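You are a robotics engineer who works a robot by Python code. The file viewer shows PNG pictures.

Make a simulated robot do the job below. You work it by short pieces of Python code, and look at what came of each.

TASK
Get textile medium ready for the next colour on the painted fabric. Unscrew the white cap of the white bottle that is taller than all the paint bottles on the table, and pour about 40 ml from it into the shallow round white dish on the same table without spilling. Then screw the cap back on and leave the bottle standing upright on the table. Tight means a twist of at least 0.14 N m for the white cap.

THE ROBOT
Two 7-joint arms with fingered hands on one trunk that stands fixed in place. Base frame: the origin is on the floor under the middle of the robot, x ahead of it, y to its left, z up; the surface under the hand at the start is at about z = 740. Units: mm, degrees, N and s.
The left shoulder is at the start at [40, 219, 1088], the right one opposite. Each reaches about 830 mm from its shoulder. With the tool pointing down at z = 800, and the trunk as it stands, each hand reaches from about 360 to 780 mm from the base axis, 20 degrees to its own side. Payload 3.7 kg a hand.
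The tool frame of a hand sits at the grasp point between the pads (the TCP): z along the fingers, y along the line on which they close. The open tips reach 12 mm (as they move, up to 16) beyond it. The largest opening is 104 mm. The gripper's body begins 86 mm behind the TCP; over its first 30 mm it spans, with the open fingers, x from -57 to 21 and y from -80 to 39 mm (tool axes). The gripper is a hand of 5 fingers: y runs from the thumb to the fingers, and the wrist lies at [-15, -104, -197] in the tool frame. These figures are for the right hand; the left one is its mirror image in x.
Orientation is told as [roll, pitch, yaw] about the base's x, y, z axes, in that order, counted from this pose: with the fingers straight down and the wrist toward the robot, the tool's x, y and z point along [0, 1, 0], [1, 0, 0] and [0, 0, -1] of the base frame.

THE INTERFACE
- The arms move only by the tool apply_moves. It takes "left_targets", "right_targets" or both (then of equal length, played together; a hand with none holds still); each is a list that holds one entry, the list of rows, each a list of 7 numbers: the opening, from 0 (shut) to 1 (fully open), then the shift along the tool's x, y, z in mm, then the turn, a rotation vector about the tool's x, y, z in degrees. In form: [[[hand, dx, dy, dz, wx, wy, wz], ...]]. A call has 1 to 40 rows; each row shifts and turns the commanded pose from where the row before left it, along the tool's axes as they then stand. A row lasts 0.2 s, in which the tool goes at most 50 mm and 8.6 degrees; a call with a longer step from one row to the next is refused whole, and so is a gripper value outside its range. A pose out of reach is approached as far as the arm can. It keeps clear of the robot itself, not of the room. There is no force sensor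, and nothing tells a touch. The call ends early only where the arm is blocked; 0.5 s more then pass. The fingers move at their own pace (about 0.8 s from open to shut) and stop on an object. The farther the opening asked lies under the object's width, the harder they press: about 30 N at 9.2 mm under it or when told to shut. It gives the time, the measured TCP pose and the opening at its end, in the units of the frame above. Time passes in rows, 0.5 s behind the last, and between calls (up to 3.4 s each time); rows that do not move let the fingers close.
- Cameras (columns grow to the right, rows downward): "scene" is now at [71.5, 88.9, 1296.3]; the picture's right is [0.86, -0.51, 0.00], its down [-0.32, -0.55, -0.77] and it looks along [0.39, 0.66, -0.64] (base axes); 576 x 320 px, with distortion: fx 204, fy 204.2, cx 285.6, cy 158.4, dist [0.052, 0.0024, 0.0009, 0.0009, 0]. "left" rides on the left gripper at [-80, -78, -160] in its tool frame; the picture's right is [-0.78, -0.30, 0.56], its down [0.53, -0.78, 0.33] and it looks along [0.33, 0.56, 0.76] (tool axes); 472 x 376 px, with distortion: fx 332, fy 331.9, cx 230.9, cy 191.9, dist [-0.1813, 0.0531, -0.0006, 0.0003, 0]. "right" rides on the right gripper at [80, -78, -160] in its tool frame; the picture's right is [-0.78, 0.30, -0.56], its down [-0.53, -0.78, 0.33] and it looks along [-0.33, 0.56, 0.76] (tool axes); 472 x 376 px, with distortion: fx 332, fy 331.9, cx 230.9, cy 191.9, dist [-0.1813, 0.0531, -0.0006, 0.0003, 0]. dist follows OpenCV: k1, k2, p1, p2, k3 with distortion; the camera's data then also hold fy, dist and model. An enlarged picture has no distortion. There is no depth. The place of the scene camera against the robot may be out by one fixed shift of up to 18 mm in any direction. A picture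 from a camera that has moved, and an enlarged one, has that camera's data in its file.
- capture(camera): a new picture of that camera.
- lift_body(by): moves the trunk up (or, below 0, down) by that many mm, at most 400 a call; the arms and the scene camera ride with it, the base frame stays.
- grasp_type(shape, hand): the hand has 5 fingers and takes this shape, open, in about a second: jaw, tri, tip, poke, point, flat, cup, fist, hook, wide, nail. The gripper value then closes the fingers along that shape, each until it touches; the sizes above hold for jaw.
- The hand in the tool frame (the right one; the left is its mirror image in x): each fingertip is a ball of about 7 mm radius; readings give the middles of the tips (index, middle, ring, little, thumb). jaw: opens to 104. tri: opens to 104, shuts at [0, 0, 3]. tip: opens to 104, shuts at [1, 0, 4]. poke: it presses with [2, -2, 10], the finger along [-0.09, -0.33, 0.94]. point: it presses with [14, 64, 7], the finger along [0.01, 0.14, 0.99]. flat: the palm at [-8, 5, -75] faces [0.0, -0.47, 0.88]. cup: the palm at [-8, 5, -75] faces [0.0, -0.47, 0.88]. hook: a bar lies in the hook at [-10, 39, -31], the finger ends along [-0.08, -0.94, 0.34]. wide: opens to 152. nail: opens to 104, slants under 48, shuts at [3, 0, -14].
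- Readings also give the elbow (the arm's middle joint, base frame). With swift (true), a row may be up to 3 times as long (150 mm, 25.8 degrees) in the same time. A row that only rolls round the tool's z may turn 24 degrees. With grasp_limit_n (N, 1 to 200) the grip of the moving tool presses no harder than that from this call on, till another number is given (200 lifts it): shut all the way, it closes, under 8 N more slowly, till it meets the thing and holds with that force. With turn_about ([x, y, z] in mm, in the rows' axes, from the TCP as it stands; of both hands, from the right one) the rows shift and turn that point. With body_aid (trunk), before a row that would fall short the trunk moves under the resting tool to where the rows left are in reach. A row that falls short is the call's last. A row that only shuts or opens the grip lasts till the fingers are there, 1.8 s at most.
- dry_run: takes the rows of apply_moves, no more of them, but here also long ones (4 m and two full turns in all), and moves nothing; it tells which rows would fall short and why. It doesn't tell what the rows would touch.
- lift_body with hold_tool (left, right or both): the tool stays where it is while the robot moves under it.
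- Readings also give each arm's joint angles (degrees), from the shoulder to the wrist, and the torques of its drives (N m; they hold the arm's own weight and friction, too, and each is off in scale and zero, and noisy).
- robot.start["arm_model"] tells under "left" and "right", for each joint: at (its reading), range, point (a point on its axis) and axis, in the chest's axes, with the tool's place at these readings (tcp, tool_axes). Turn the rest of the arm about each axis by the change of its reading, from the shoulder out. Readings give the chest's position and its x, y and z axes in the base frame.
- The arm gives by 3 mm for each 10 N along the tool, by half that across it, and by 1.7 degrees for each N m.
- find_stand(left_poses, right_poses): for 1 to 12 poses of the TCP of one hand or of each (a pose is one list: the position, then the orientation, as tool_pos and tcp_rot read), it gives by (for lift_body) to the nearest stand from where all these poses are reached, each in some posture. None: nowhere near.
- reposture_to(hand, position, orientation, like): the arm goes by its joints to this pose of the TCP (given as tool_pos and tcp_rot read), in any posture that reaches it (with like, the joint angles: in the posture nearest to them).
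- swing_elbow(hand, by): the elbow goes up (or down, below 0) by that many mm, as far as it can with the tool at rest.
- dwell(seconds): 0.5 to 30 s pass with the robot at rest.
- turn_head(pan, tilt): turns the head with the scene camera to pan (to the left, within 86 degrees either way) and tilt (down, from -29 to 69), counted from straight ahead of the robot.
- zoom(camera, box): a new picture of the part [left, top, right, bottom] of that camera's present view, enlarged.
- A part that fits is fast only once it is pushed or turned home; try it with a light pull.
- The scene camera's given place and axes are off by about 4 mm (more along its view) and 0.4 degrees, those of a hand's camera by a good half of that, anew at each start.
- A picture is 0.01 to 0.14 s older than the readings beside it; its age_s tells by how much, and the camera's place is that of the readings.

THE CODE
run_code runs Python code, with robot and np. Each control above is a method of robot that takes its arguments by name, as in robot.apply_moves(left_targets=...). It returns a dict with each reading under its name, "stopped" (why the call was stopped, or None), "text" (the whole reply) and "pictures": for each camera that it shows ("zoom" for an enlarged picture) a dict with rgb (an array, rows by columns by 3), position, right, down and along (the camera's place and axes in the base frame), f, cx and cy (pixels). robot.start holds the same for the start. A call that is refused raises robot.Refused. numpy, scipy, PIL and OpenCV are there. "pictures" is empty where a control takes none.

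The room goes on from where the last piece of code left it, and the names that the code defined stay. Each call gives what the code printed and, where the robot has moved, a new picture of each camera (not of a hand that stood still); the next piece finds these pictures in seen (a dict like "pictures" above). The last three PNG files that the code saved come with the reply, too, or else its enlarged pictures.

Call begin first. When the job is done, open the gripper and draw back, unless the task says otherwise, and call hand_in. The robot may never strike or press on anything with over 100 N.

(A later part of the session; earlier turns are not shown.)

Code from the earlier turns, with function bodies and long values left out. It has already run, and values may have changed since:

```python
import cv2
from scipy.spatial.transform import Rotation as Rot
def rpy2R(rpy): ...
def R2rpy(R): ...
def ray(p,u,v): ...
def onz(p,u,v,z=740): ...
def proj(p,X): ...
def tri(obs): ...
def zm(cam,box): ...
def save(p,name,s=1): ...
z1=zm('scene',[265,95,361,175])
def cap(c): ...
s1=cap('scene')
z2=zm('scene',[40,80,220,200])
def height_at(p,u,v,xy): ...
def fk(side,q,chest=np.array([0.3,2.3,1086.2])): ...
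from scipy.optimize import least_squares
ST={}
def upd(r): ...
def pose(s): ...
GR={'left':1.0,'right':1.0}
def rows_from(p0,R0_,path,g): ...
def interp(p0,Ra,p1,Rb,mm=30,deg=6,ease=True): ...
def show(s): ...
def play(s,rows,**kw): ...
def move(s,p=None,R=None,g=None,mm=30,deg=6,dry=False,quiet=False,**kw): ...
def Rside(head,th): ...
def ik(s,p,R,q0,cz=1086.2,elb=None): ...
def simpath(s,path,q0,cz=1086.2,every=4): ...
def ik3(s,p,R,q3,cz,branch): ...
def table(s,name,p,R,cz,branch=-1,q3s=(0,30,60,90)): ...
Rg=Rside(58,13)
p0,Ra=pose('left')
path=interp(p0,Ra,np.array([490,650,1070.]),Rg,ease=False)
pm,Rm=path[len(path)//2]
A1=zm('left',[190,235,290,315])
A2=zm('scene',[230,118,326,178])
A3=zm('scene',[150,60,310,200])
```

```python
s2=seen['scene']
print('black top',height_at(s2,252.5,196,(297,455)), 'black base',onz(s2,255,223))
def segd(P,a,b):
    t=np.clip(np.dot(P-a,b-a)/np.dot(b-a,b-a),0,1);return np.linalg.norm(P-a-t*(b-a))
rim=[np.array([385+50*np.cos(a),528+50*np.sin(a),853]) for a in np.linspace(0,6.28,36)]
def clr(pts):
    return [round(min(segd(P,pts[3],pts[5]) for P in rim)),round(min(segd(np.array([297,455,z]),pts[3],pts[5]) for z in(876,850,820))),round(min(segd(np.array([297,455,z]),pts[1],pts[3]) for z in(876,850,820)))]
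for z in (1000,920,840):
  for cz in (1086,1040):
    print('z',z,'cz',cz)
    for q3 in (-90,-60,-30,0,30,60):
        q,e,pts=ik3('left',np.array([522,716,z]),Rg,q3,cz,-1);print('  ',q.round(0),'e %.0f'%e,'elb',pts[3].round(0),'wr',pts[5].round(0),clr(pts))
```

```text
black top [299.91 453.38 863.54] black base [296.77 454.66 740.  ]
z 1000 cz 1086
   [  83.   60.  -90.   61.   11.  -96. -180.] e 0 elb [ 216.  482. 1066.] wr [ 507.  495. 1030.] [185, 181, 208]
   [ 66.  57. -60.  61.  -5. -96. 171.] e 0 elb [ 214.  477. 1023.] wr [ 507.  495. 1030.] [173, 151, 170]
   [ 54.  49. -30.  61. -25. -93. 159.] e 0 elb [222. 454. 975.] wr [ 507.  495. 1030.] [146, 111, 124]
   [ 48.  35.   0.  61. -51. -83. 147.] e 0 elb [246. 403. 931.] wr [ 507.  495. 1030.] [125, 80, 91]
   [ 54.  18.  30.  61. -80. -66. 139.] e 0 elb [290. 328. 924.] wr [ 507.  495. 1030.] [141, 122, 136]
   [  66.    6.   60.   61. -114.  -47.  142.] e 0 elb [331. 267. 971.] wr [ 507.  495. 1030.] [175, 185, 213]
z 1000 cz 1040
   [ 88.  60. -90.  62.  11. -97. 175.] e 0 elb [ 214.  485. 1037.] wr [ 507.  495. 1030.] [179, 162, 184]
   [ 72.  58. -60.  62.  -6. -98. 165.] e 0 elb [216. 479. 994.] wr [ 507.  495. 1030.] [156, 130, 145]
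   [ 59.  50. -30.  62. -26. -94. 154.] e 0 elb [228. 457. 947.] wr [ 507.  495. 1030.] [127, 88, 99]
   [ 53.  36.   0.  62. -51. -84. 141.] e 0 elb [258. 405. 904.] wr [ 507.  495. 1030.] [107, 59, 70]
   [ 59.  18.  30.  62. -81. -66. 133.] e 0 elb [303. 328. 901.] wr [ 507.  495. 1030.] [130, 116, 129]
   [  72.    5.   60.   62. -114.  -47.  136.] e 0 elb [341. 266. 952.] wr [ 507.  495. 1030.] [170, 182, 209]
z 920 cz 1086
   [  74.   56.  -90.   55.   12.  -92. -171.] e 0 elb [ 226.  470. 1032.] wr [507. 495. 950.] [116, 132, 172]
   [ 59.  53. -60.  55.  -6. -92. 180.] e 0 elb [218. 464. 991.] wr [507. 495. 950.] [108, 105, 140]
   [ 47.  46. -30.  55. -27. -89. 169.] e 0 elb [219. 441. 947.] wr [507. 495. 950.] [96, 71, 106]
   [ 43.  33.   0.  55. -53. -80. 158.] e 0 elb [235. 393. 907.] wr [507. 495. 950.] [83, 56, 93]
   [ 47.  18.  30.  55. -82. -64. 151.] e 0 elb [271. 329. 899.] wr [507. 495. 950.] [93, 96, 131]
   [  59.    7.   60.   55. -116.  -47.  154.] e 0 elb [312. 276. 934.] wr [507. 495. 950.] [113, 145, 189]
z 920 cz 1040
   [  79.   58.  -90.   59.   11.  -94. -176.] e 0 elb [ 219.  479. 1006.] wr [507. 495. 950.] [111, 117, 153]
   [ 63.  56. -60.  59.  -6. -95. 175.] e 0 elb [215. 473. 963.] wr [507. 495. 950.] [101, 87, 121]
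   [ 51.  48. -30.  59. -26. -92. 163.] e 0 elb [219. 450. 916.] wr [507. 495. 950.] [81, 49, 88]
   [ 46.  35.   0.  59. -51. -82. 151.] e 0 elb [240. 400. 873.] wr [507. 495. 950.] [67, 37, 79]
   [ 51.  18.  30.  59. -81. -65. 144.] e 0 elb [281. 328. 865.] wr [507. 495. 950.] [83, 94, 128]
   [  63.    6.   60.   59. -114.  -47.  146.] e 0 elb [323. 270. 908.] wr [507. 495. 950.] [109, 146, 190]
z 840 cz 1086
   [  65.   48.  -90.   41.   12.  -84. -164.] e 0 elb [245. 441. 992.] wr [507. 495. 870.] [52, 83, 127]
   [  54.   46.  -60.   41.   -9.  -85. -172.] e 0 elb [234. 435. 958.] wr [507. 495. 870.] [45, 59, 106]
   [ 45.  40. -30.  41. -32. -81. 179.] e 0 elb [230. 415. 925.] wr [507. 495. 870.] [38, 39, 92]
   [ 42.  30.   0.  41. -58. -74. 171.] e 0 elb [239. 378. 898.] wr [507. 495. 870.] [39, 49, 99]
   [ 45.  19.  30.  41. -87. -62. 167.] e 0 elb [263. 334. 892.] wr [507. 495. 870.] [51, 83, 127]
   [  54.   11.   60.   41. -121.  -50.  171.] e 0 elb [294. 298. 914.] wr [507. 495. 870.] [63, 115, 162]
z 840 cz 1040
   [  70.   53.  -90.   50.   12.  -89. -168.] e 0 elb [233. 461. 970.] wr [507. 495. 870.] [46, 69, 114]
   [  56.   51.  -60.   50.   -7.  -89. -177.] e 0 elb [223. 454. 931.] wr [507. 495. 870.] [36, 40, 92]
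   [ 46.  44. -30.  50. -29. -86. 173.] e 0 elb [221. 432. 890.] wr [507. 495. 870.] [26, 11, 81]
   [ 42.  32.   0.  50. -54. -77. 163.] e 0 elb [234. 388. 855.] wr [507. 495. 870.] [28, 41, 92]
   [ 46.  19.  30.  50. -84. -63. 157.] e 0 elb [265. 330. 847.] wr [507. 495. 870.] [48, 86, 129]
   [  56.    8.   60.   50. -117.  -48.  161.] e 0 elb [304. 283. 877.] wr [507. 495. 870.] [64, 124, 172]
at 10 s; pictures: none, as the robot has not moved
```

```python
def ortho(p,x0=50,x1=950,y0=-150,y1=850,z=740,s=1.0,grid=100):
    xs=np.arange(x1,x0,-1/s);ys=np.arange(y1,y0,-1/s)
    X,Y=np.meshgrid(xs,ys,indexing='ij')
    uv=proj(p,np.stack([X.ravel(),Y.ravel(),np.full(X.size,z)],1)).reshape(X.shape+(2,)).astype(np.float32)
    im=cv2.remap(np.ascontiguousarray(p['rgb']).astype(np.uint8),uv[...,0],uv[...,1],cv2.INTER_CUBIC)
    if grid:
        for x in range(int(np.ceil(x0/grid))*grid,int(x1),grid):
            cv2.line(im,(0,int((x1-x)*s)),(im.shape[1],int((x1-x)*s)),(255,0,0),1);cv2.putText(im,str(x),(2,int((x1-x)*s)-2),0,0.5,(255,255,0),1)
        for y in range(int(np.ceil(y0/grid))*grid,int(y1),grid):
            cv2.line(im,(int((y1-y)*s),0),(int((y1-y)*s),im.shape[0]),(255,0,0),1);cv2.putText(im,str(y),(int((y1-y)*s)+2,14),0,0.5,(255,255,0),1)
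    return im
save(ortho(s1),'a.png')
B=zm('scene',[270,140,450,260]);save(B,'b.png',2)
```

```text
at 10 s; pictures: a.png, b.png
```

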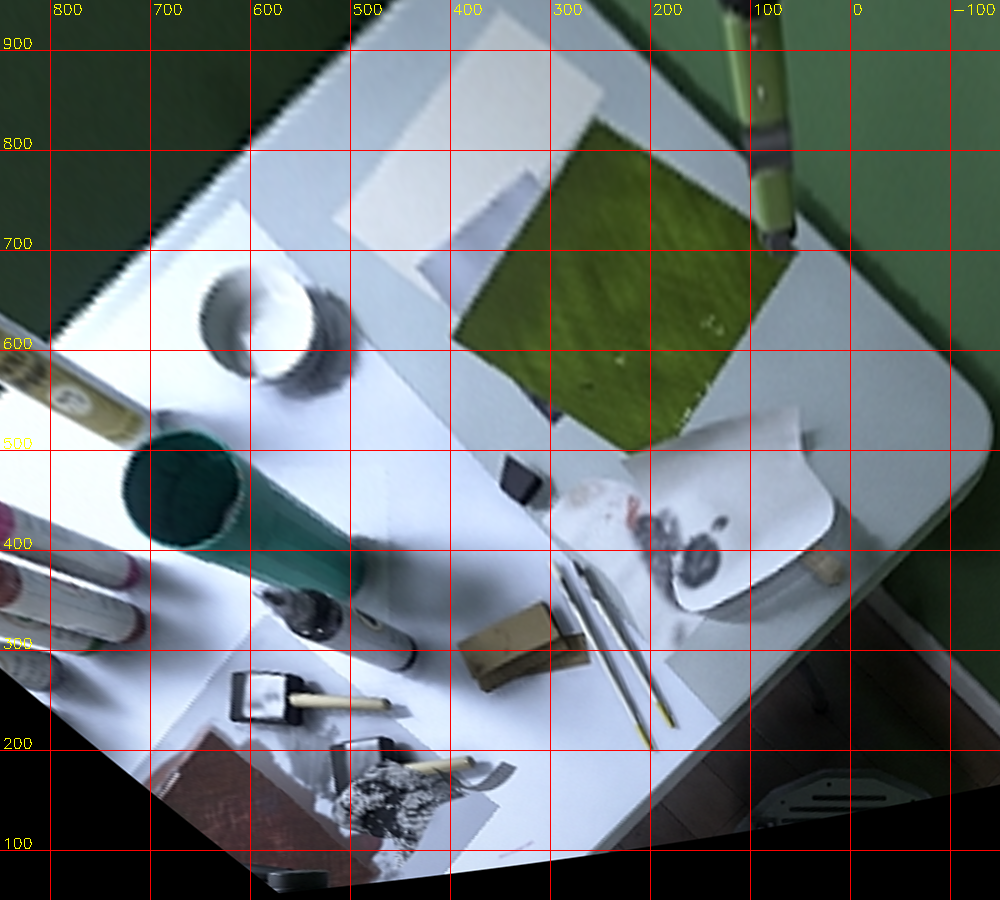

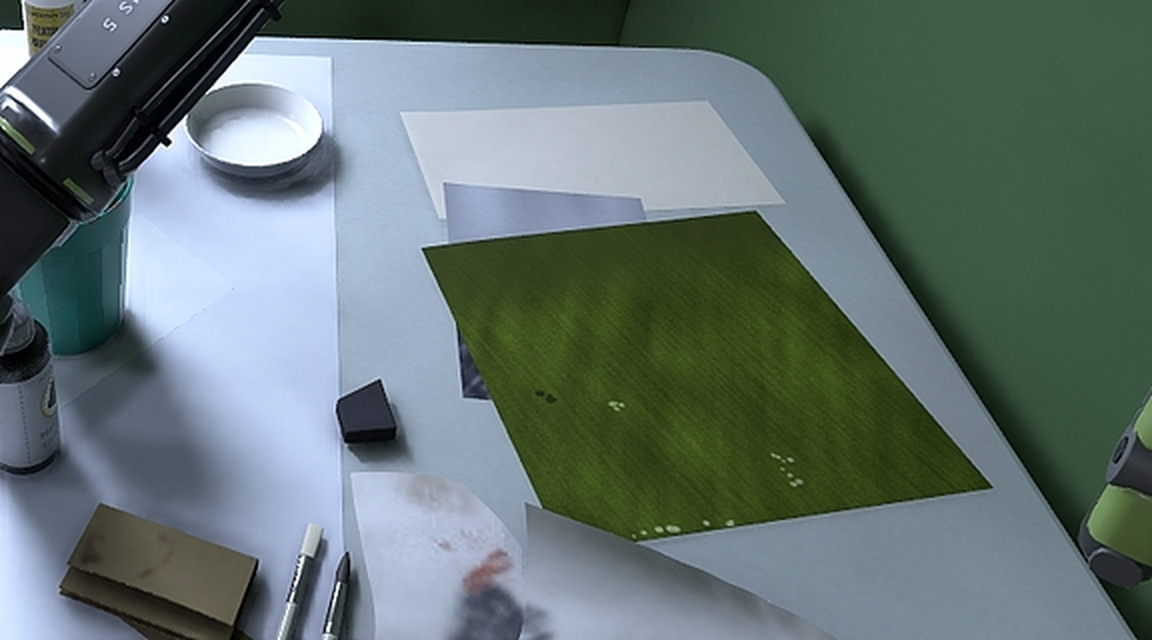

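```python
for h in (-15,0,15):
  for cz in (1086,1180):
    print('h',h,'cz',cz)
    for q3 in (-10,10,30,50,70):
        q,e,pts=ik3('left',np.array([548,380,835]),Rside(h,13),q3,cz,-1);print('  ',q.round(0),'e %.0f'%e,'elb',pts[3].round(0),'wr',pts[5].round(0),clr(pts))
for yaw in (30,55):
    table('left',f'top {yaw}',[525,720,895],rpy2R([0,0,yaw]),1086,q3s=(0,45,90))
    table('left',f'top {yaw}',[548,380,895],rpy2R([0,0,yaw]),1086,q3s=(0,45,90))
```

```text
h -15 cz 1086
   [ -1.  40. -10. 110. -29. -46. 151.] e 0 elb [ 54. 419. 840.] wr [332. 330. 865.] [156, 109, 246]
   [ -1.  14.  10. 110. -16. -36. 112.] e 0 elb [ 52. 303. 781.] wr [332. 330. 865.] [156, 128, 291]
   [  7.  -9.  30. 110.   8. -33.  63.] e 0 elb [ 97. 177. 777.] wr [332. 330. 865.] [156, 131, 342]
   [ 21. -23.  50. 109.  24. -40.  28.] e 8 elb [157. 110. 813.] wr [332. 339. 864.] [146, 121, 358]
   [ 36. -23.  70. 104.  33. -53.   6.] e 44 elb [220. 113. 848.] wr [335. 383. 857.] [104, 82, 340]
h -15 cz 1180
   [ -3.  30. -10.  94. -49. -34. 164.] e 0 elb [ 45. 374. 904.] wr [332. 330. 865.] [156, 118, 266]
   [ -3.  10.  10.  94. -35. -19. 128.] e 0 elb [ 43. 280. 869.] wr [332. 330. 865.] [156, 130, 309]
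   [  4.  -8.  30.  94.  20. -16.  53.] e 0 elb [ 77. 184. 868.] wr [332. 330. 865.] [156, 131, 349]
   [ 15. -21.  50.  94.  45. -26.   9.] e 0 elb [129. 120. 893.] wr [332. 330. 865.] [156, 131, 373]
   [ 28. -23.  70.  89.  52. -40. -11.] e 25 elb [187. 113. 920.] wr [336. 357. 854.] [128, 106, 361]
h 0 cz 1086
   [  3.  25. -10. 109. -41. -61. 147.] e 0 elb [ 77. 352. 801.] wr [352. 276. 865.] [202, 158, 244]
   [  3.   1.  10. 109. -42. -43. 122.] e 0 elb [ 78. 227. 772.] wr [352. 276. 865.] [205, 186, 319]
   [ 11. -21.  30. 109. -29. -27.  87.] e 0 elb [116. 116. 796.] wr [352. 276. 865.] [205, 188, 367]
   [ 23. -23.  50. 104.  11. -28.  39.] e 50 elb [168. 110. 818.] wr [354. 334. 856.] [147, 134, 355]
   [ 37. -23.  70.  98.  31. -38.   8.] e 86 elb [226. 113. 853.] wr [358. 375. 845.] [106, 101, 338]
h 0 cz 1180
   [  1.  19. -10.  93. -56. -49. 162.] e 0 elb [ 63. 322. 881.] wr [352. 276. 865.] [205, 168, 269]
   [  1.   0.  10.  93. -62. -31. 146.] e 0 elb [ 63. 225. 864.] wr [352. 276. 865.] [205, 187, 328]
   [  7. -17.  30.  93. -54. -14. 118.] e 0 elb [ 95. 136. 879.] wr [352. 276. 865.] [205, 188, 375]
   [ 18. -23.  50.  88.  42.  -9.  11.] e 28 elb [143. 110. 901.] wr [357. 305. 851.] [175, 162, 376]
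   [ 30. -23.  70.  80.  72. -23. -31.] e 60 elb [196. 113. 926.] wr [366. 332. 830.] [148, 141, 359]
h 15 cz 1086
   [  9.  13. -10. 103. -56. -71. 147.] e 0 elb [110. 288. 785.] wr [386. 228. 865.] [243, 203, 253]
   [  9.  -9.  10. 103. -67. -50. 134.] e 0 elb [111. 172. 781.] wr [386. 229. 865.] [250, 240, 339]
   [ 17. -23.  30. 101. -68. -30. 121.] e 24 elb [141. 105. 809.] wr [389. 253. 859.] [225, 222, 365]
   [ 28. -23.  50.  93. -38. -13.  85.] e 85 elb [191. 110. 830.] wr [401. 315. 838.] [164, 175, 348]
   [ 41. -23.  70.  81.  75.  -7. -39.] e 119 elb [242. 113. 867.] wr [426. 334. 806.] [156, 177, 336]
h 15 cz 1180
   [  7.  10. -10.  87. -66. -63. 164.] e 0 elb [ 96. 272. 873.] wr [386. 228. 865.] [246, 211, 272]
   [  7.  -7.  10.  87. -81. -45. 158.] e 0 elb [ 96. 183. 871.] wr [386. 228. 865.] [250, 238, 338]
   [ 13. -23.  30.  87. -98. -27. 157.] e 0 elb [121. 107. 895.] wr [386. 228. 865.] [250, 244, 386]
   [  24.  -23.   50.   75. -144.  -16. -164.] e 52 elb [173. 110. 914.] wr [406. 268. 831.] [212, 217, 367]
   [  36.  -23.   70.   62.  164.  -24. -125.] e 77 elb [220. 113. 942.] wr [426. 269. 803.] [219, 227, 356]
top 30 cz 1086
   [ 70.  52.   0.  27.  26. -68. -17.] e 0 elb [ 231.  468. 1041.] wr [ 427.  681. 1092.]
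   [ 77.  42.  45.  27. -18. -69. -30.] e 0 elb [ 264.  441. 1049.] wr [ 427.  681. 1092.]
   [ 91.  37.  90.  27. -68. -60. -40.] e 0 elb [ 280.  427. 1090.] wr [ 427.  681. 1092.]
top 30 cz 1086
   [  41.   25.    0.   99.    7. -106.   23.] e 0 elb [244. 351. 883.] wr [ 450.  341. 1092.]
   [ 58. -18.  45.  99. -42. -91. -24.] e 0 elb [307. 137. 937.] wr [ 450.  341. 1092.]
   [ 91. -23.  90.  91. -67. -66. -44.] e 33 elb [ 339.  114. 1093.] wr [ 466.  378. 1097.]
top 55 cz 1086
   [ 65.  49.   0.  36.  10. -73.  15.] e 0 elb [ 238.  457. 1018.] wr [ 453.  643. 1092.]
   [ 73.  35.  45.  36. -34. -69.  -2.] e 0 elb [ 285.  411. 1027.] wr [ 453.  643. 1092.]
   [ 91.  28.  90.  36. -83. -54. -12.] e 0 elb [ 309.  387. 1090.] wr [ 453.  643. 1092.]
top 55 cz 1086
   [  45.   15.    0.   94.  -16. -113.   37.] e 0 elb [269. 304. 884.] wr [ 476.  303. 1092.]
   [ 60. -23.  45.  94. -62. -84.   2.] e 0 elb [305. 111. 951.] wr [ 476.  303. 1092.]
   [ 92. -23.  90.  81. -89. -59.  -4.] e 50 elb [ 339.  114. 1096.] wr [ 510.  352. 1102.]
at 10 s; pictures: none, as the robot has not moved
```

```python
Rt=rpy2R([0,0,35])
p0,Ra=pose('left')
q=simpath('left',interp(p0,Ra,np.array([490,660,1000.]),Rt),ST['left_joint angles'])
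t=move('left',[490,660,1000],Rt,dry=True)
if t.startswith('every'):
    move('left',[490,660,1000],Rt)
    r=upd(robot.grasp_type(shape='tri',hand='left'));print(r['left_fingertips'])
```

```text
0 [  44.   42.  -10.   84.  -40. -103.  139.] err 0.0 elb [218. 431. 931.] wr [ 473.  428. 1076.]
4 [ 35.  51.  -6.  94. -26. -96. 123.] err 0.0 elb [171. 464. 933.] wr [ 423.  442. 1081.]
8 [ 26.  60.   1. 100.  -5. -88. 106.] err 0.0 elb [126. 495. 956.] wr [ 381.  472. 1100.]
12 [ 21.  69.   6.  97.  16. -80.  86.] err 0.0 elb [ 98. 516. 990.] wr [ 357.  511. 1128.]
16 [ 28.  74.   1.  88.  37. -75.  59.] err 0.0 elb [  98.  525. 1022.] wr [ 356.  555. 1159.]
20 [ 51.  69. -11.  73.  45. -83.  26.] err 0.0 elb [ 142.  515. 1031.] wr [ 377.  595. 1187.]
23 [ 63.  65. -17.  63.  45. -88.  11.] err 0.0 elb [ 171.  505. 1042.] wr [ 396.  612. 1197.]
every row is in reach
left fingertips at the last pose, as now bent (base frame): [[540.0, 689.0, 999.0], [531.0, 703.0, 998.0], [522.0, 718.0, 1002.0], [511.0, 729.0, 1021.0], [440.0, 627.0, 1000.0]]
left t 15.7 pos [489.7, 660.0, 1001.6] rot [-0.3, 0.1, 34.7] w 103.5 q [62.9, 66.2, -17.3, 63.8, 45.8, -88.4, 11.3] elb [170.8, 507.8, 1047.0] tau [9.7, 9.2, 5.32, 5.71, -0.2, 0.87, 0.06] chest 1088.0
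[[-8.0, 57.8, 2.5], [9.0, 59.4, 3.5], [25.2, -7.5, -52.3], [36.8, -9.5, -57.2], [-0.4, -58.9, 2.2]]
at 17 s; pictures: scene, left
```

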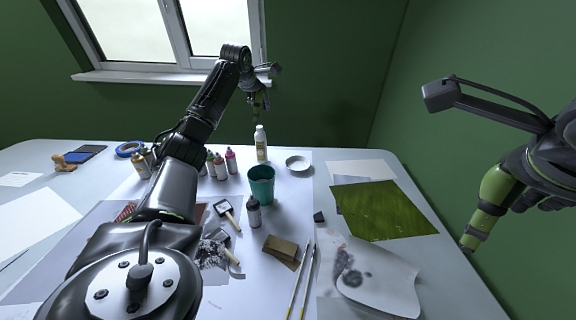

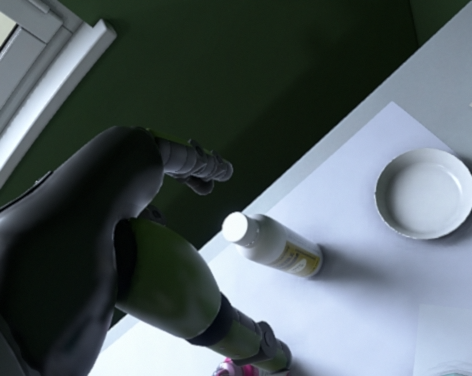

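```python
C1=zm('left',[210,190,335,290]);save(C1,'a.png',2)
C2=zm('left',[352,140,472,250]);save(C2,'b.png',2)
C3=zm('scene',[230,118,326,178]);save(C3,'c.png',2)
```

```text
at 17 s; pictures: a.png, b.png, c.png
```

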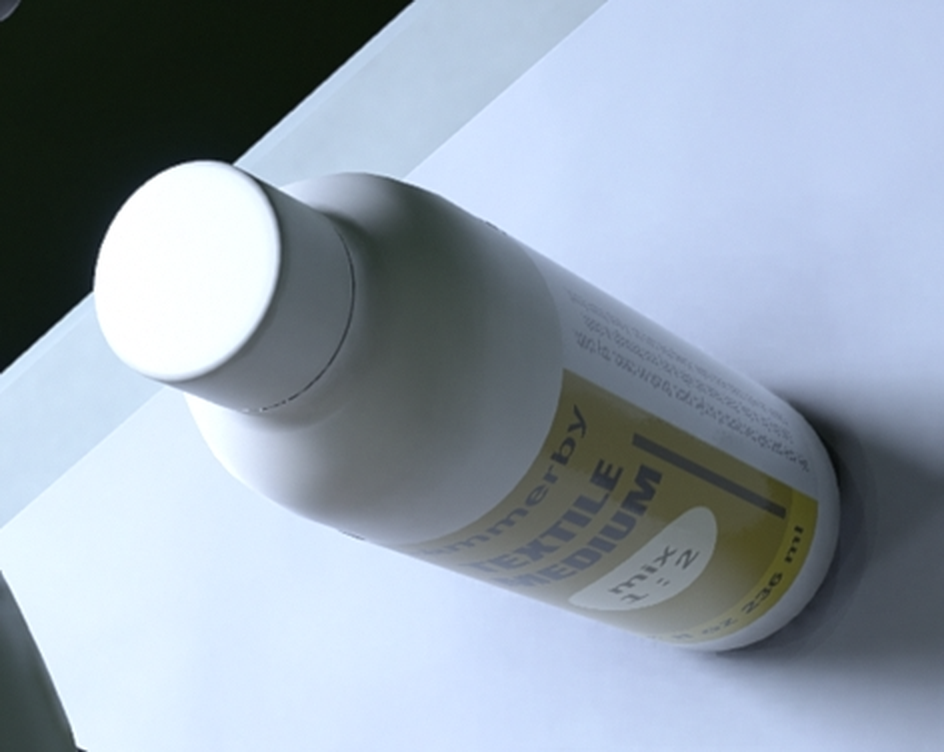

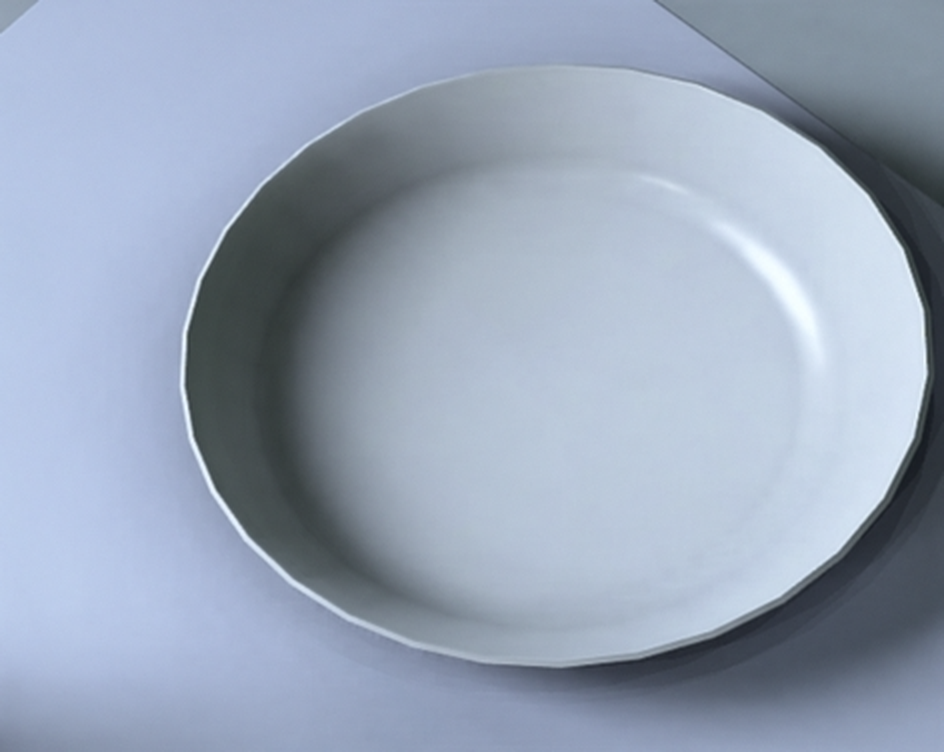

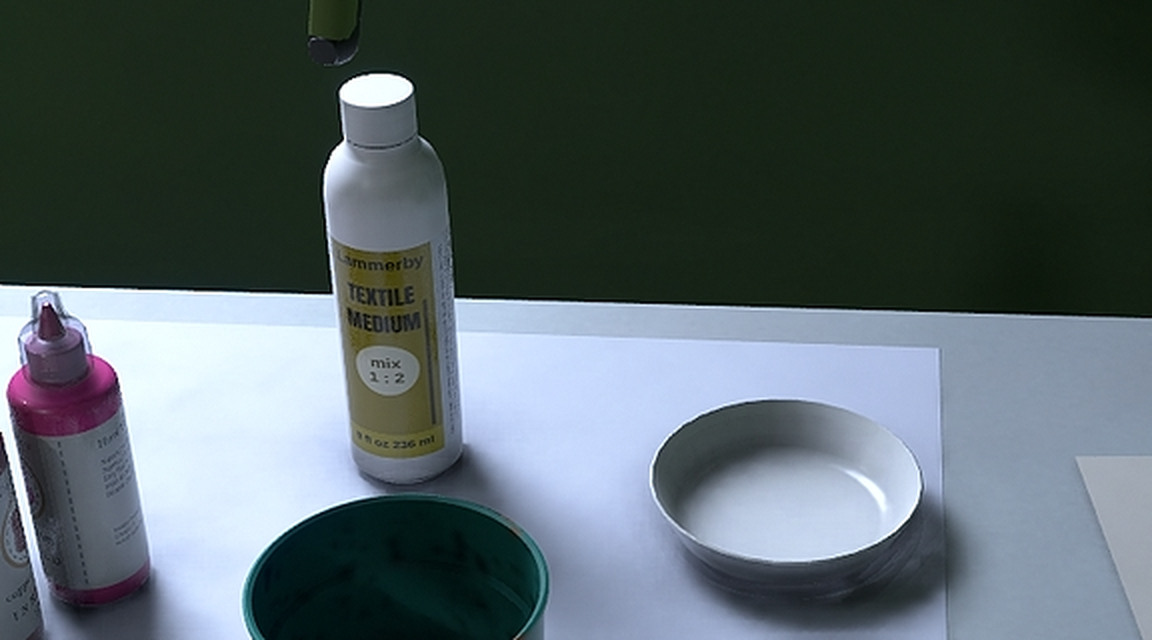

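```python
X,res=tri([(A1,461/2,195/2),(C1,187/2,271/2)]);print('cap',X,res)
print(tri([(C3,377/2,90/2),(C1,187/2,271/2)]))
print('scene miss',np.array(ray(C3,377/2,90/2)[0])+ray(C3,377/2,90/2)[1]*np.dot(X-ray(C3,377/2,90/2)[0],ray(C3,377/2,90/2)[1])-X)
def circ(p,pts,z,s=2):
    P=np.array([onz(p,u/s,v/s,z)[:2] for u,v in pts])
    A=np.c_[2*P,np.ones(len(P))];c=np.linalg.lstsq(A,(P**2).sum(1),rcond=None)[0]
    r=np.sqrt(c[2]+c[0]**2+c[1]**2);return c[:2],r,np.std(np.linalg.norm(P-c[:2],axis=1))
print('cap circ',circ(C1,[(94,285),(120,205),(205,160),(262,188),(280,250),(248,335),(170,383),(115,352)],X[2]))
print('capA',circ(A1,[(369,200),(461,142),(553,194),(461,247)],X[2]))
for z in (735,740,745,750):print('base',z,circ(C1,[(838,480),(832,555),(790,615),(722,650),(822,435)],z))
rimC2=[(183,384),(203,276),(304,147),(420,87),(560,66),(697,86),(820,147),(907,249),(929,375),(887,501),(782,598),(640,657),(485,662),(350,617),(246,537)]
rimC3=[(652,478),(690,424),(780,400),(870,420),(923,482),(890,536),(790,563),(690,535)]
for z in (750,755,760,765,770):print('rim',z,circ(C2,rimC2,z),circ(C3,rimC3,z))
print('paper corner',tri([(C2,0,0)]+[(C2,0,0)])[0] if 0 else '', onz(seen['left'],392,101),onz(C3,940/2,349/2), tri([(seen['left'],392,101),(C3,940/2,349/2)]))
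```

```text
cap [525.24 730.19 910.5 ] [0.1107544432362435, 0.11075444323584785]
(array([528.13, 732.15, 904.44]), [2.755917106734627, 2.7559171067346595])
scene miss [ 1.94 -4.01 -4.39]
cap circ (array([525.55, 730.8 ]), np.float64(14.544594776242743), np.float64(0.27912833196902365))
capA (array([525.51, 730.53]), np.float64(14.452161144577177), np.float64(0.2932650759577036))
base 735 (array([526.5 , 730.96]), np.float64(26.392136941321933), np.float64(0.12946937989861035))
base 740 (array([525.86, 728.85]), np.float64(26.083167883233703), np.float64(0.12795369996535708))
base 745 (array([525.22, 726.73]), np.float64(25.774198825173016), np.float64(0.12643802003213162))
base 750 (array([524.58, 724.61]), np.float64(25.465229767074586), np.float64(0.12492234009884944))
rim 750 (array([618.89, 583.62]), np.float64(57.81924509127915), np.float64(0.20517060778577023)) (array([618.14, 581.29]), np.float64(56.031419212084856), np.float64(0.3988387121651253))
rim 755 (array([617.11, 583.21]), np.float64(57.11772549541386), np.float64(0.20268127743166192)) (array([613.38, 576.76]), np.float64(55.52526366364725), np.float64(0.3952358331030956))
rim 760 (array([615.32, 582.8 ]), np.float64(56.4162058995456), np.float64(0.2001919470775644)) (array([608.62, 572.23]), np.float64(55.01910811520543), np.float64(0.3916329540411027))
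rim 765 (array([613.53, 582.39]), np.float64(55.714686303684715), np.float64(0.19770261672345166)) (array([603.86, 567.7 ]), np.float64(54.51295256676885), np.float64(0.3880300749790513))
rim 770 (array([611.75, 581.99]), np.float64(55.013166707817724), np.float64(0.19521328636934215)) (array([599.1 , 563.17]), np.float64(54.00679701833393), np.float64(0.3844271959170826))
paper corner  [758.8  627.02 740.  ] [749.27 612.53 740.  ] (array([771.66, 630.54, 720.94]), [0.10342235853432653, 0.10342235853423946])
at 17 s; pictures: none, as the robot has not moved
```

```python
L1=seen['left']
CAP=np.array([525.4,730.5,910.5])
move('left',[590,580,970],rpy2R([0,0,25]))
p=cap('left');print(proj(p,[[615,583,755]]))
```

```text
left t 18.7 pos [588.5, 581.9, 969.7] rot [0.2, 0.2, 25.4] w 102.3 q [70.4, 51.0, -23.8, 54.6, 39.5, -83.1, 8.0] elb [239.3, 459.6, 1036.1] tau [12.84, 6.09, 4.41, 7.01, -0.05, 0.75, 0.01] chest 1087.2
[[341.06 262.47]]
at 19 s; pictures: scene, left
```

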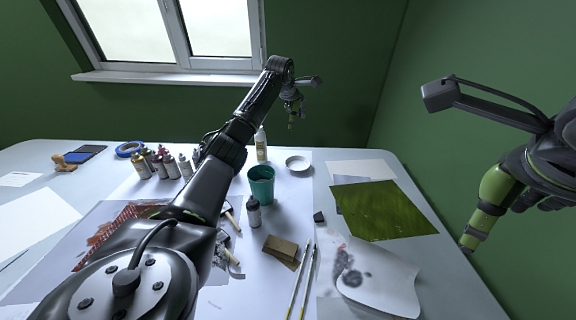

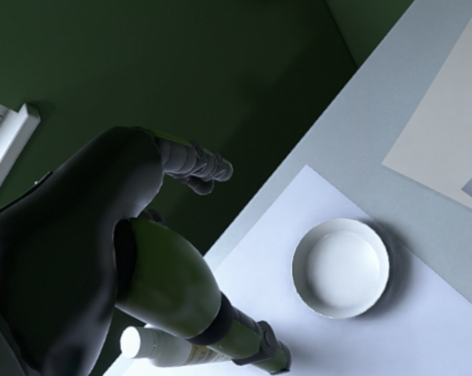

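```python
L2=seen['left']
D1=zm('left',[275,210,405,325]);save(D1,'a.png',2)
D2=zm('left',[105,315,175,372]);save(D2,'b.png',2)
print(tri([(L1,392,101),(L2,306,164.5)]))
print(C2['position'],D1['position'])
```

```text
(array([744.22, 622.83, 760.13]), [0.857333908246919, 0.8573339082470304])
[ 471.7  550.  1162.1] [ 551.9  475.8 1129. ]
at 19 s; pictures: a.png, b.png
```

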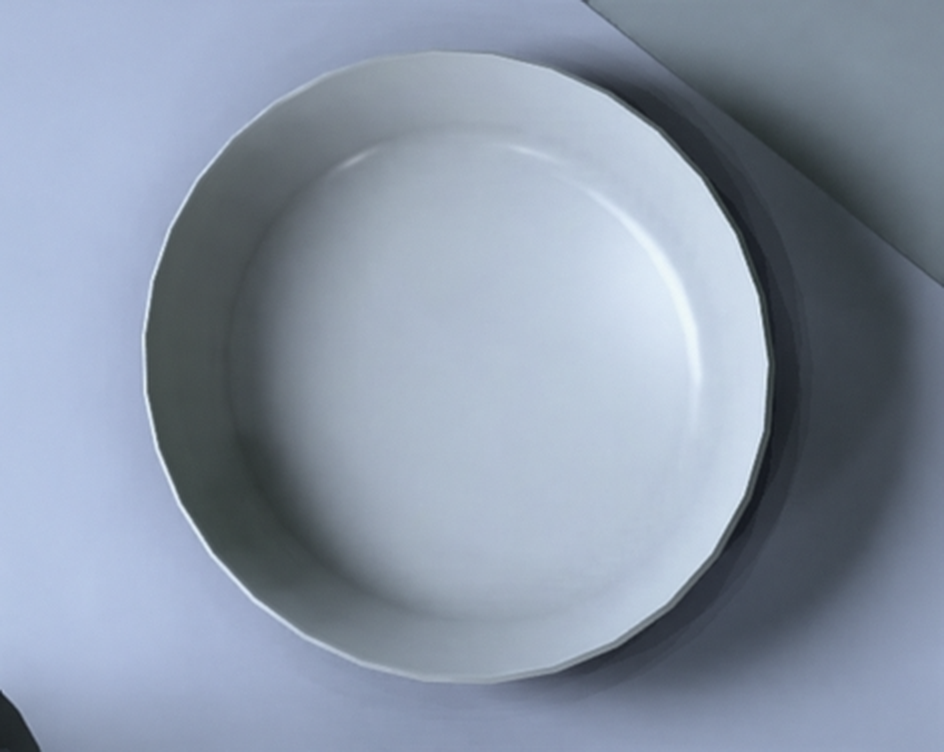

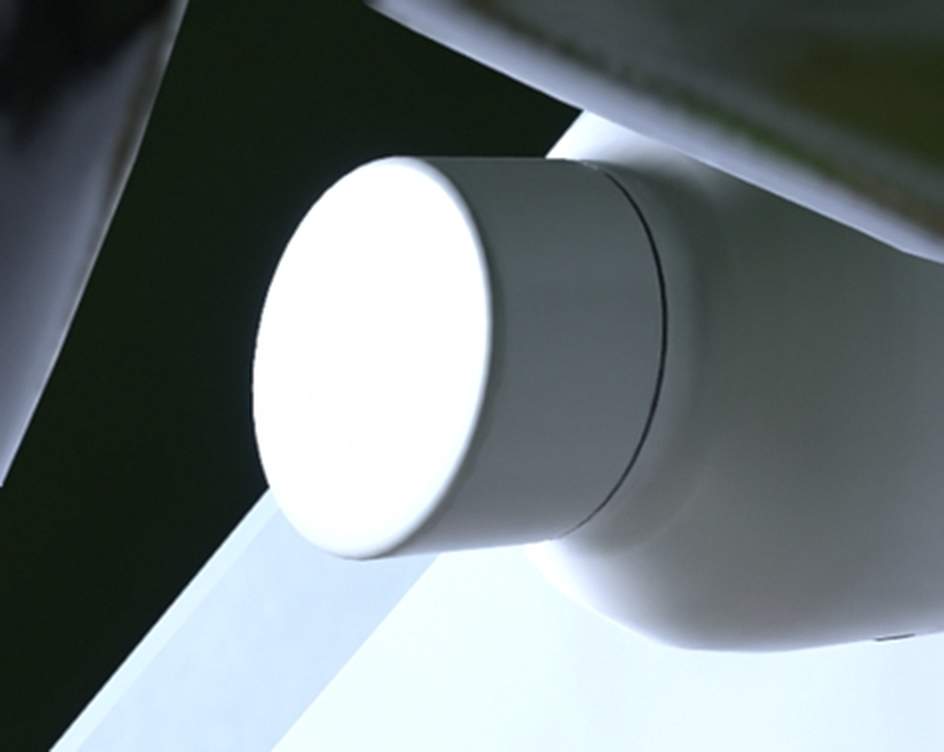

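```python
rimD1=[(143,340),(170,229),(234,136),(326,73),(437,51),(553,68),(659,131),(737,233),(770,363),(750,497),(673,604),(556,670),(423,680),(303,635),(211,554),(159,447)]
for z in (750,755,760,765,770,775):print('rim',z,circ(C2,rimC2,z)[:2],circ(D1,rimD1,z)[:2])
print(tri([(A1,461/2,195/2),(C1,187/2,271/2),(D2,373/2,358/2)]))
print(tri([(C1,187/2,271/2),(D2,373/2,358/2)]))
for z in(885,890,893,896): print(z,circ(D2,[(600,168),(640,215),(665,310),(650,420),(610,495),(560,538)],z))
print(circ(D2,[(253,385),(290,238),(398,156),(470,215),(493,320),(455,480),(365,558),(280,505)],910.5))
```

```text
rim 750 (array([618.89, 583.62]), np.float64(57.81924509127915)) (array([611.29, 588.81]), np.float64(58.106910477055884))
rim 755 (array([617.11, 583.21]), np.float64(57.11772549541386)) (array([610.5 , 587.32]), np.float64(57.34032854463272))
rim 760 (array([615.32, 582.8 ]), np.float64(56.4162058995456)) (array([609.72, 585.83]), np.float64(56.573746612222514))
rim 765 (array([613.53, 582.39]), np.float64(55.714686303684715)) (array([608.94, 584.34]), np.float64(55.80716467980391))
rim 770 (array([611.75, 581.99]), np.float64(55.013166707817724)) (array([608.15, 582.85]), np.float64(55.04058274739189))
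rim 775 (array([609.96, 581.58]), np.float64(54.311647111952965)) (array([607.37, 581.36]), np.float64(54.27400081497278))
(array([520.9 , 722.21, 919.97]), [2.4547883504349244, 2.3391838882850524, 2.039791525689958])
(array([520.87, 717.78, 926.5 ]), [1.1522521152968817, 1.1522521152969236])
885 (array([516.82, 744.09]), np.float64(15.423154756531002), np.float64(0.064163183882946))
890 (array([517.54, 738.59]), np.float64(15.107106503297729), np.float64(0.062848364541179))
893 (array([517.97, 735.3 ]), np.float64(14.91747755137832), np.float64(0.062059472936037176))
896 (array([518.4, 732. ]), np.float64(14.727848599419527), np.float64(0.06127058133094141))
(array([517.99, 735.83]), np.float64(14.59625778035839), np.float64(0.13671253466087294))
at 19 s; pictures: none, as the robot has not moved
```

```python
def ang(a,b): return np.degrees(np.arccos(np.clip(np.dot(a,b),-1,1)))
print(onz(L2,130.5,342,910.5),onz(D2,373/2,358/2,910.5))
print(onz(L1,235,226,910.5),onz(C1,187/2,271/2,910.5))
for P in (L2,D1,D2,L1,C1): print({k:v for k,v in P.items() if k!='rgb'})
r=upd(robot.capture(camera='left'));print(r['text'])
p0,Ra=pose('left');print(Ra.T@(D2['position']-p0),Ra.T@D2['along'],Ra.T@D2['right'])
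save(L2['rgb'][310:376,100:180],'a.png',8)
```

```text
[518.48 735.47 910.5 ] [517.68 735.47 910.5 ]
[526.35 730.49 910.5 ] [525.17 730.28 910.5 ]
{'position': array([ 551.9,  475.8, 1129. ]), 'right': array([ 0.07, -0.83, -0.56]), 'down': array([-0.93,  0.15, -0.33]), 'along': array([ 0.35,  0.54, -0.76]), 'f': 332.0, 'cx': 230.9, 'cy': 191.9, 'fy': 331.9, 'dist': array([-0.18,  0.05, -0.  ,  0.  ,  0.  ]), 'model': 'radial', 'age_s': 0.041}
{'position': array([ 551.9,  475.8, 1129. ]), 'right': array([ 0.07, -0.83, -0.56]), 'down': array([-0.93,  0.15, -0.33]), 'along': array([ 0.35,  0.54, -0.76]), 'f': 987.1, 'cx': -110.9, 'cy': -54.1, 'age_s': 0.041}
{'position': array([ 551.9,  475.8, 1129. ]), 'right': array([ 0.07, -0.83, -0.56]), 'down': array([-0.93,  0.15, -0.33]), 'along': array([ 0.35,  0.54, -0.76]), 'f': 1811.5, 'cx': 767.3, 'cy': -693.8, 'age_s': 0.041}
{'position': array([ 471.7,  550. , 1162.1]), 'right': array([ 0.2 , -0.81, -0.55]), 'down': array([-0.94, -0.01, -0.34]), 'along': array([ 0.27,  0.59, -0.76]), 'f': 332.0, 'cx': 230.9, 'cy': 191.9, 'fy': 331.9, 'dist': array([-0.18,  0.05, -0.  ,  0.  ,  0.  ]), 'model': 'radial', 'age_s': 0.052}
{'position': array([ 471.7,  550. , 1162.1]), 'right': array([ 0.2 , -0.81, -0.55]), 'down': array([-0.94, -0.01, -0.34]), 'along': array([ 0.27,  0.59, -0.76]), 'f': 1206.6, 'cx': 78.8, 'cy': 6.8, 'age_s': 0.052}
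taken
[ -79.59  -79.13 -159.3 ] [0.34 0.56 0.76] [-0.78 -0.29  0.56]
at 19 s; pictures: a.png
```

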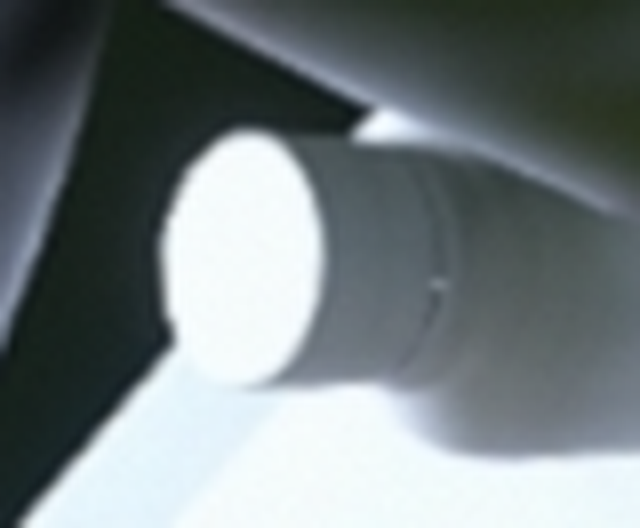

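```python
CMD={}
def getcmd(s):
    if s not in CMD: CMD[s]=pose(s)
    return CMD[s]
def fuse(s,p,R,k=0.25):
    pm,Rm=pose(s);w=Rot.from_matrix(R.T@Rm).as_rotvec()
    if np.linalg.norm(pm-p)>8 or np.linalg.norm(w)>0.05: print('!! off',pm-p,np.degrees(w));k=1
    CMD[s]=(p+k*(pm-p),R@Rot.from_rotvec(w*k).as_matrix())
def follow(s,path,g=None,k=0.25,quiet=False,**kw):
    p0,Ra=getcmd(s)
    if g is not None: GR[s]=g
    r=play(s,rows_from(p0,Ra,path,GR[s]),**kw);fuse(s,*path[-1],k=k)
    if not quiet: show(s)
    return r
def move(s,p=None,R=None,g=None,mm=30,deg=6,dry=False,quiet=False,k=0.25,**kw):
    p0,Ra=getcmd(s)
    p=p0 if p is None else np.array(p,float);R=Ra if R is None else R
    path=interp(p0,Ra,p,R,mm,deg)
    if dry:
        t=robot.dry_run(**{s+'_targets':[rows_from(p0,Ra,path,GR[s])[:40]]})['text'];print(t);return t
    return follow(s,path,g,k,quiet,**kw)
def zat(cam,X,half,p=None):
    p=p or cap(cam);u,v=proj(p,X)[0];H,W=p['rgb'].shape[:2];hx=half*W/H
    u=np.clip(u,hx,W-hx);v=np.clip(v,half,H-half)
    return zm(cam,[float(u-hx),float(v-half),float(u+hx),float(v+half)])
def tips(s):
    p,R=pose(s);return p+np.array(ST[s+'_fingertips'])@R.T
move('left',[523,727,965],rpy2R([0,0,35]),k=0.5)
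upd(robot.dwell(seconds=0.5));show('left')
L3=cap('left');E1=zat('left',CAP,35,L3);save(E1,'a.png',2)
E2=zat('scene',CAP+[0,0,25],27)
im=np.ascontiguousarray(cv2.resize(E2['rgb'],None,fx=2,fy=2,interpolation=cv2.INTER_CUBIC))
for u,v in proj(E2,tips('left')): cv2.circle(im,(int(u*2),int(v*2)),4,(255,0,0),-1)
save(im,'b.png');print(tips('left'),proj(E2,tips('left'))*2)
```

```text
left t 21.3 pos [526.5, 726.9, 967.2] rot [-0.1, -0.3, 34.6] w 102.3 q [85.7, 54.7, -23.8, 23.4, 34.6, -71.3, -9.2] elb [231.7, 473.3, 1089.8] tau [12.08, 2.47, 1.92, 8.53, 0.19, 0.73, 0.06] chest 1087.2
left t 21.8 pos [526.4, 726.9, 967.3] rot [-0.2, -0.3, 34.6] w 102.3 q [85.7, 54.7, -23.8, 23.3, 34.7, -71.3, -9.2] elb [231.7, 473.3, 1089.8] tau [12.65, 1.34, 1.79, 8.11, 0.12, 0.82, -0.01] chest 1087.2
[[ 578.53  753.14  965.13]
 [ 570.21  768.04  964.08]
 [ 505.99  743.3  1021.77]
 [ 499.41  751.91 1027.63]
 [ 477.83  692.54  965.39]] [[651.2  177.9 ]
 [607.6  174.73]
 [480.51  78.79]
 [446.61  58.91]
 [514.82 314.59]]
at 22 s; pictures: scene, left, a.png, b.png
```

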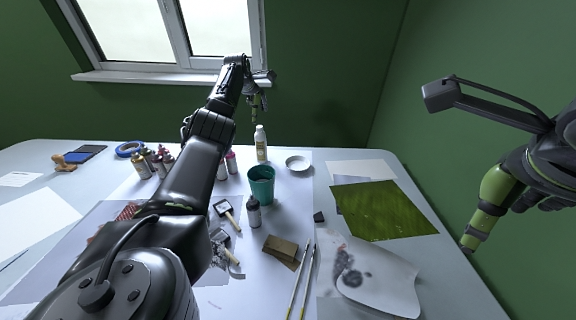

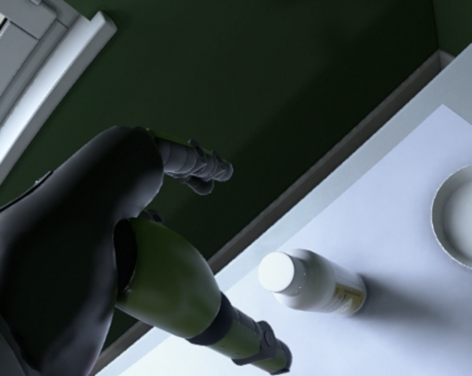

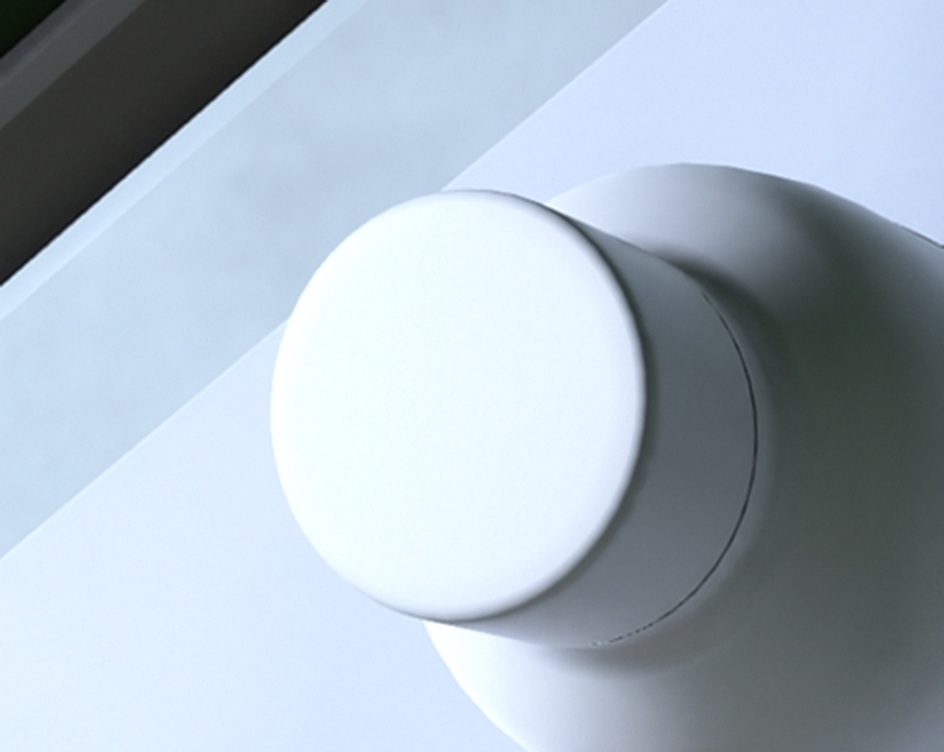

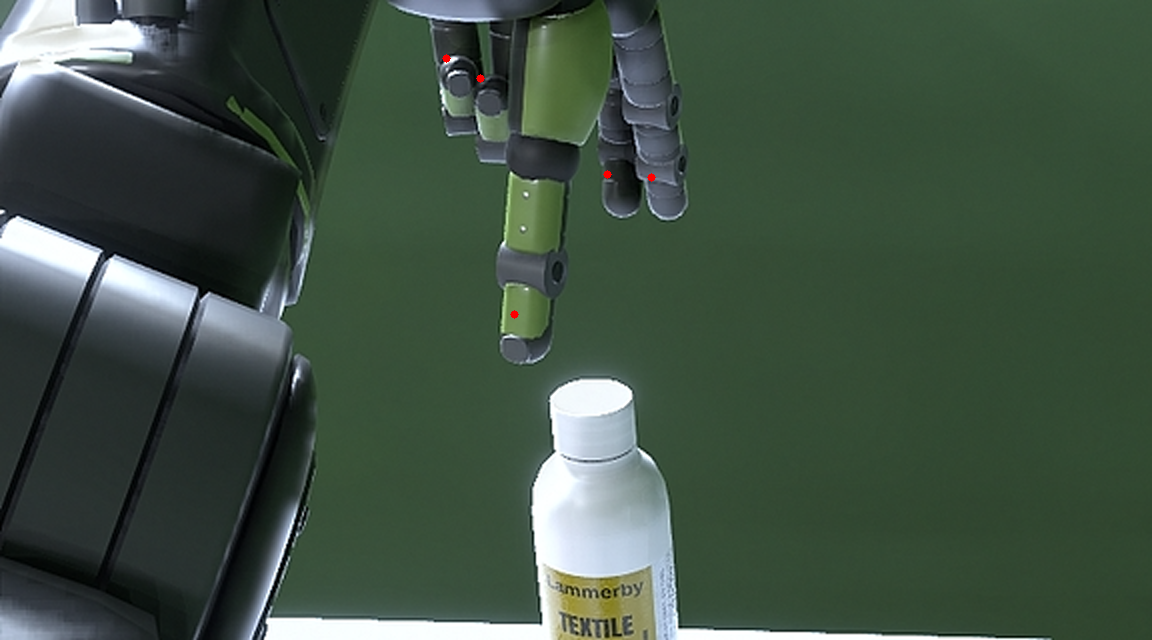

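```python
def adj(p,dp,dw,db=(0,0,0),dwb=(0,0,0)):
    B=np.stack([p['right'],p['down'],p['along']],1)
    B2=Rot.from_rotvec(np.radians(dwb)).as_matrix()@B@Rot.from_rotvec(np.radians(dw)).as_matrix()
    q=dict(p);q['position']=np.array(p['position'])+B@np.array(dp)+np.array(db);q['right'],q['down'],q['along']=B2.T;return q
def rres(p,u,v,X):
    o,d=ray(p,u,v);w=X-o;t=w@d;e=w-t*d;a=np.cross(d,p['right']);a/=np.linalg.norm(a);b=np.cross(d,a);return np.array([e@a,e@b])
T3=tips('left')
obs=[('L',0,A1,461/2,195/2,'cap'),('L',1,C1,187/2,271/2,'cap'),('L',2,D2,373/2,358/2,'cap'),('L',3,E1,459/2,405/2,'cap'),
('S',4,A2,378/2,91/2,'cap'),('S',5,E2,592/2,397/2,'cap'),('S',6,z2,281/2,121/2,'cap'),
('L',1,L1,391.5,100.5,'pc'),('L',2,L2,305.5,164,'pc'),('L',3,L3,442,104,'pc'),('S',4,A2,940/2,349/2,'pc'),('S',7,z1,899/2,365/2,'pc'),('S',6,z2,782/2,150/2,'pc'),
('S',5,E2,667/2,201/2,T3[0]),('S',5,E2,621/2,199/2,T3[1]),('S',5,E2,530/2,341/2,T3[4])]
rims=[('L',1,C2,rimC2),('L',2,D1,rimD1),('S',4,A2,rimC3)]
def BA(x,full=False):
    mL=x[0:6];mS=x[6:12];sh=x[12:15];V=x[15:63].reshape(8,6);F={'cap':x[63:66],'pc':x[66:69]};dc=x[69:73]
    def A(t,i,p): return adj(p,mL[:3],mL[3:],V[i,:3],V[i,3:]) if t=='L' else adj(p,mS[:3],mS[3:],sh+V[i,:3],V[i,3:])
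    e=[mL[:3]/2,mL[3:]/0.25,mS[:3]/4,mS[3:]/0.4,sh/9,V[:,:3].ravel()/0.8,V[:,3:].ravel()/0.2,[(F['pc'][2]-740)/5]]
    for t,i,p,u,v,f in obs: e.append(rres(A(t,i,p),u,v,F[f] if isinstance(f,str) else f)/(0.7 if isinstance(f,str) else 1.2))
    for t,i,p,pts in rims:
        c,r,_=circ(A(t,i,p),pts,dc[2]);e.append((c-dc[:2])/0.7);e.append([(r-dc[3])/0.4])
    return np.concatenate(e)
x0=np.zeros(73);x0[63:73]=[525,730,912,755,625,740,612,583,765,56]
sol=least_squares(BA,x0);x=sol.x
print(sol.cost*2,len(sol.fun)-73);print('mL',x[:6],'mS',x[6:12],'sh',x[12:15]);print(x[15:63].reshape(8,6));print('cap',x[63:66],'pc',x[66:69],'dish',x[69:])
print(np.sqrt(np.diag(np.linalg.inv(sol.jac.T@sol.jac)))[63:])
```

```text
10.36221665733859 32
mL [ 0.01 -0.23  1.12  0.14  0.01  0.12] mS [ 0.58  0.25 -0.66  0.19 -0.25 -0.08] sh [2.76 5.77 3.66]
[[-0.02  0.15  0.18  0.11 -0.03  0.04]
 [-0.66  0.2   0.06  0.06  0.17  0.11]
 [ 0.62 -0.19 -0.1  -0.11 -0.14 -0.2 ]
 [-0.1  -0.12 -0.18 -0.02  0.05  0.04]
 [ 0.09  0.02 -0.09  0.   -0.02  0.03]
 [-0.01  0.01 -0.01 -0.01  0.01  0.  ]
 [-0.08  0.03  0.12  0.08 -0.02  0.04]
 [ 0.02 -0.01  0.02  0.   -0.03 -0.02]]
cap [522.79 726.72 917.04] pc [757.47 628.71 741.03] dish [612.3  583.88 764.12  55.66]
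[1.38 2.18 1.57 3.   2.19 3.07 2.04 1.88 2.79 0.5 ]
at 22 s; pictures: none, as the robot has not moved
```

```python
CAP=x[63:66].copy();DISH=x[69:73].copy();mL=x[:6].copy();mS=x[6:12].copy();SH=x[12:15].copy()
def cL(p): return adj(p,mL[:3],mL[3:])
def cS(p): return adj(p,mS[:3],mS[3:],SH)
def overlay(p,P,name,s=2,col=(255,0,0)):
    im=np.ascontiguousarray(cv2.resize(p['rgb'],None,fx=s,fy=s,interpolation=cv2.INTER_CUBIC))
    for u,v in proj(p,P): 
        if abs(u)<1e4 and abs(v)<1e4: cv2.circle(im,(int(round((u+.5)*s)),int(round((v+.5)*s))),2,col,-1)
    save(im,name)
def ring(c,r,n=24,R=np.eye(3)):
    a=np.linspace(0,2*np.pi,n,endpoint=False);return np.array(c)+np.stack([r*np.cos(a),r*np.sin(a),0*a],1)@R.T
move('left',[CAP[0],CAP[1],935],rpy2R([0,0,35]),g=0.55,mm=12,k=0.5)
print(ST['left_fingertips'])
E3=zat('left',CAP,50);overlay(cL(E3),np.vstack([ring(CAP,14.2),tips('left')]),'a.png')
E4=zat('scene',CAP+[0,0,10],27);overlay(cS(E4),np.vstack([ring(CAP,14.2),tips('left')]),'b.png')
```

```text
left t 23.3 pos [522.0, 725.3, 933.2] rot [0.1, 0.0, 35.0] w 55.9 q [75.0, 57.0, -20.6, 31.1, 38.2, -70.7, -5.5] elb [219.7, 481.4, 1060.5] tau [12.22, 4.53, 2.26, 8.01, 0.0, 0.92, -0.01] chest 1087.2
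[[-8.8, 35.0, 3.8], [7.8, 35.0, 4.0], [24.9, -7.2, -54.6], [35.7, -8.1, -62.0], [-0.6, -36.1, 3.2]]
at 23 s; pictures: scene, left, a.png, b.png
```

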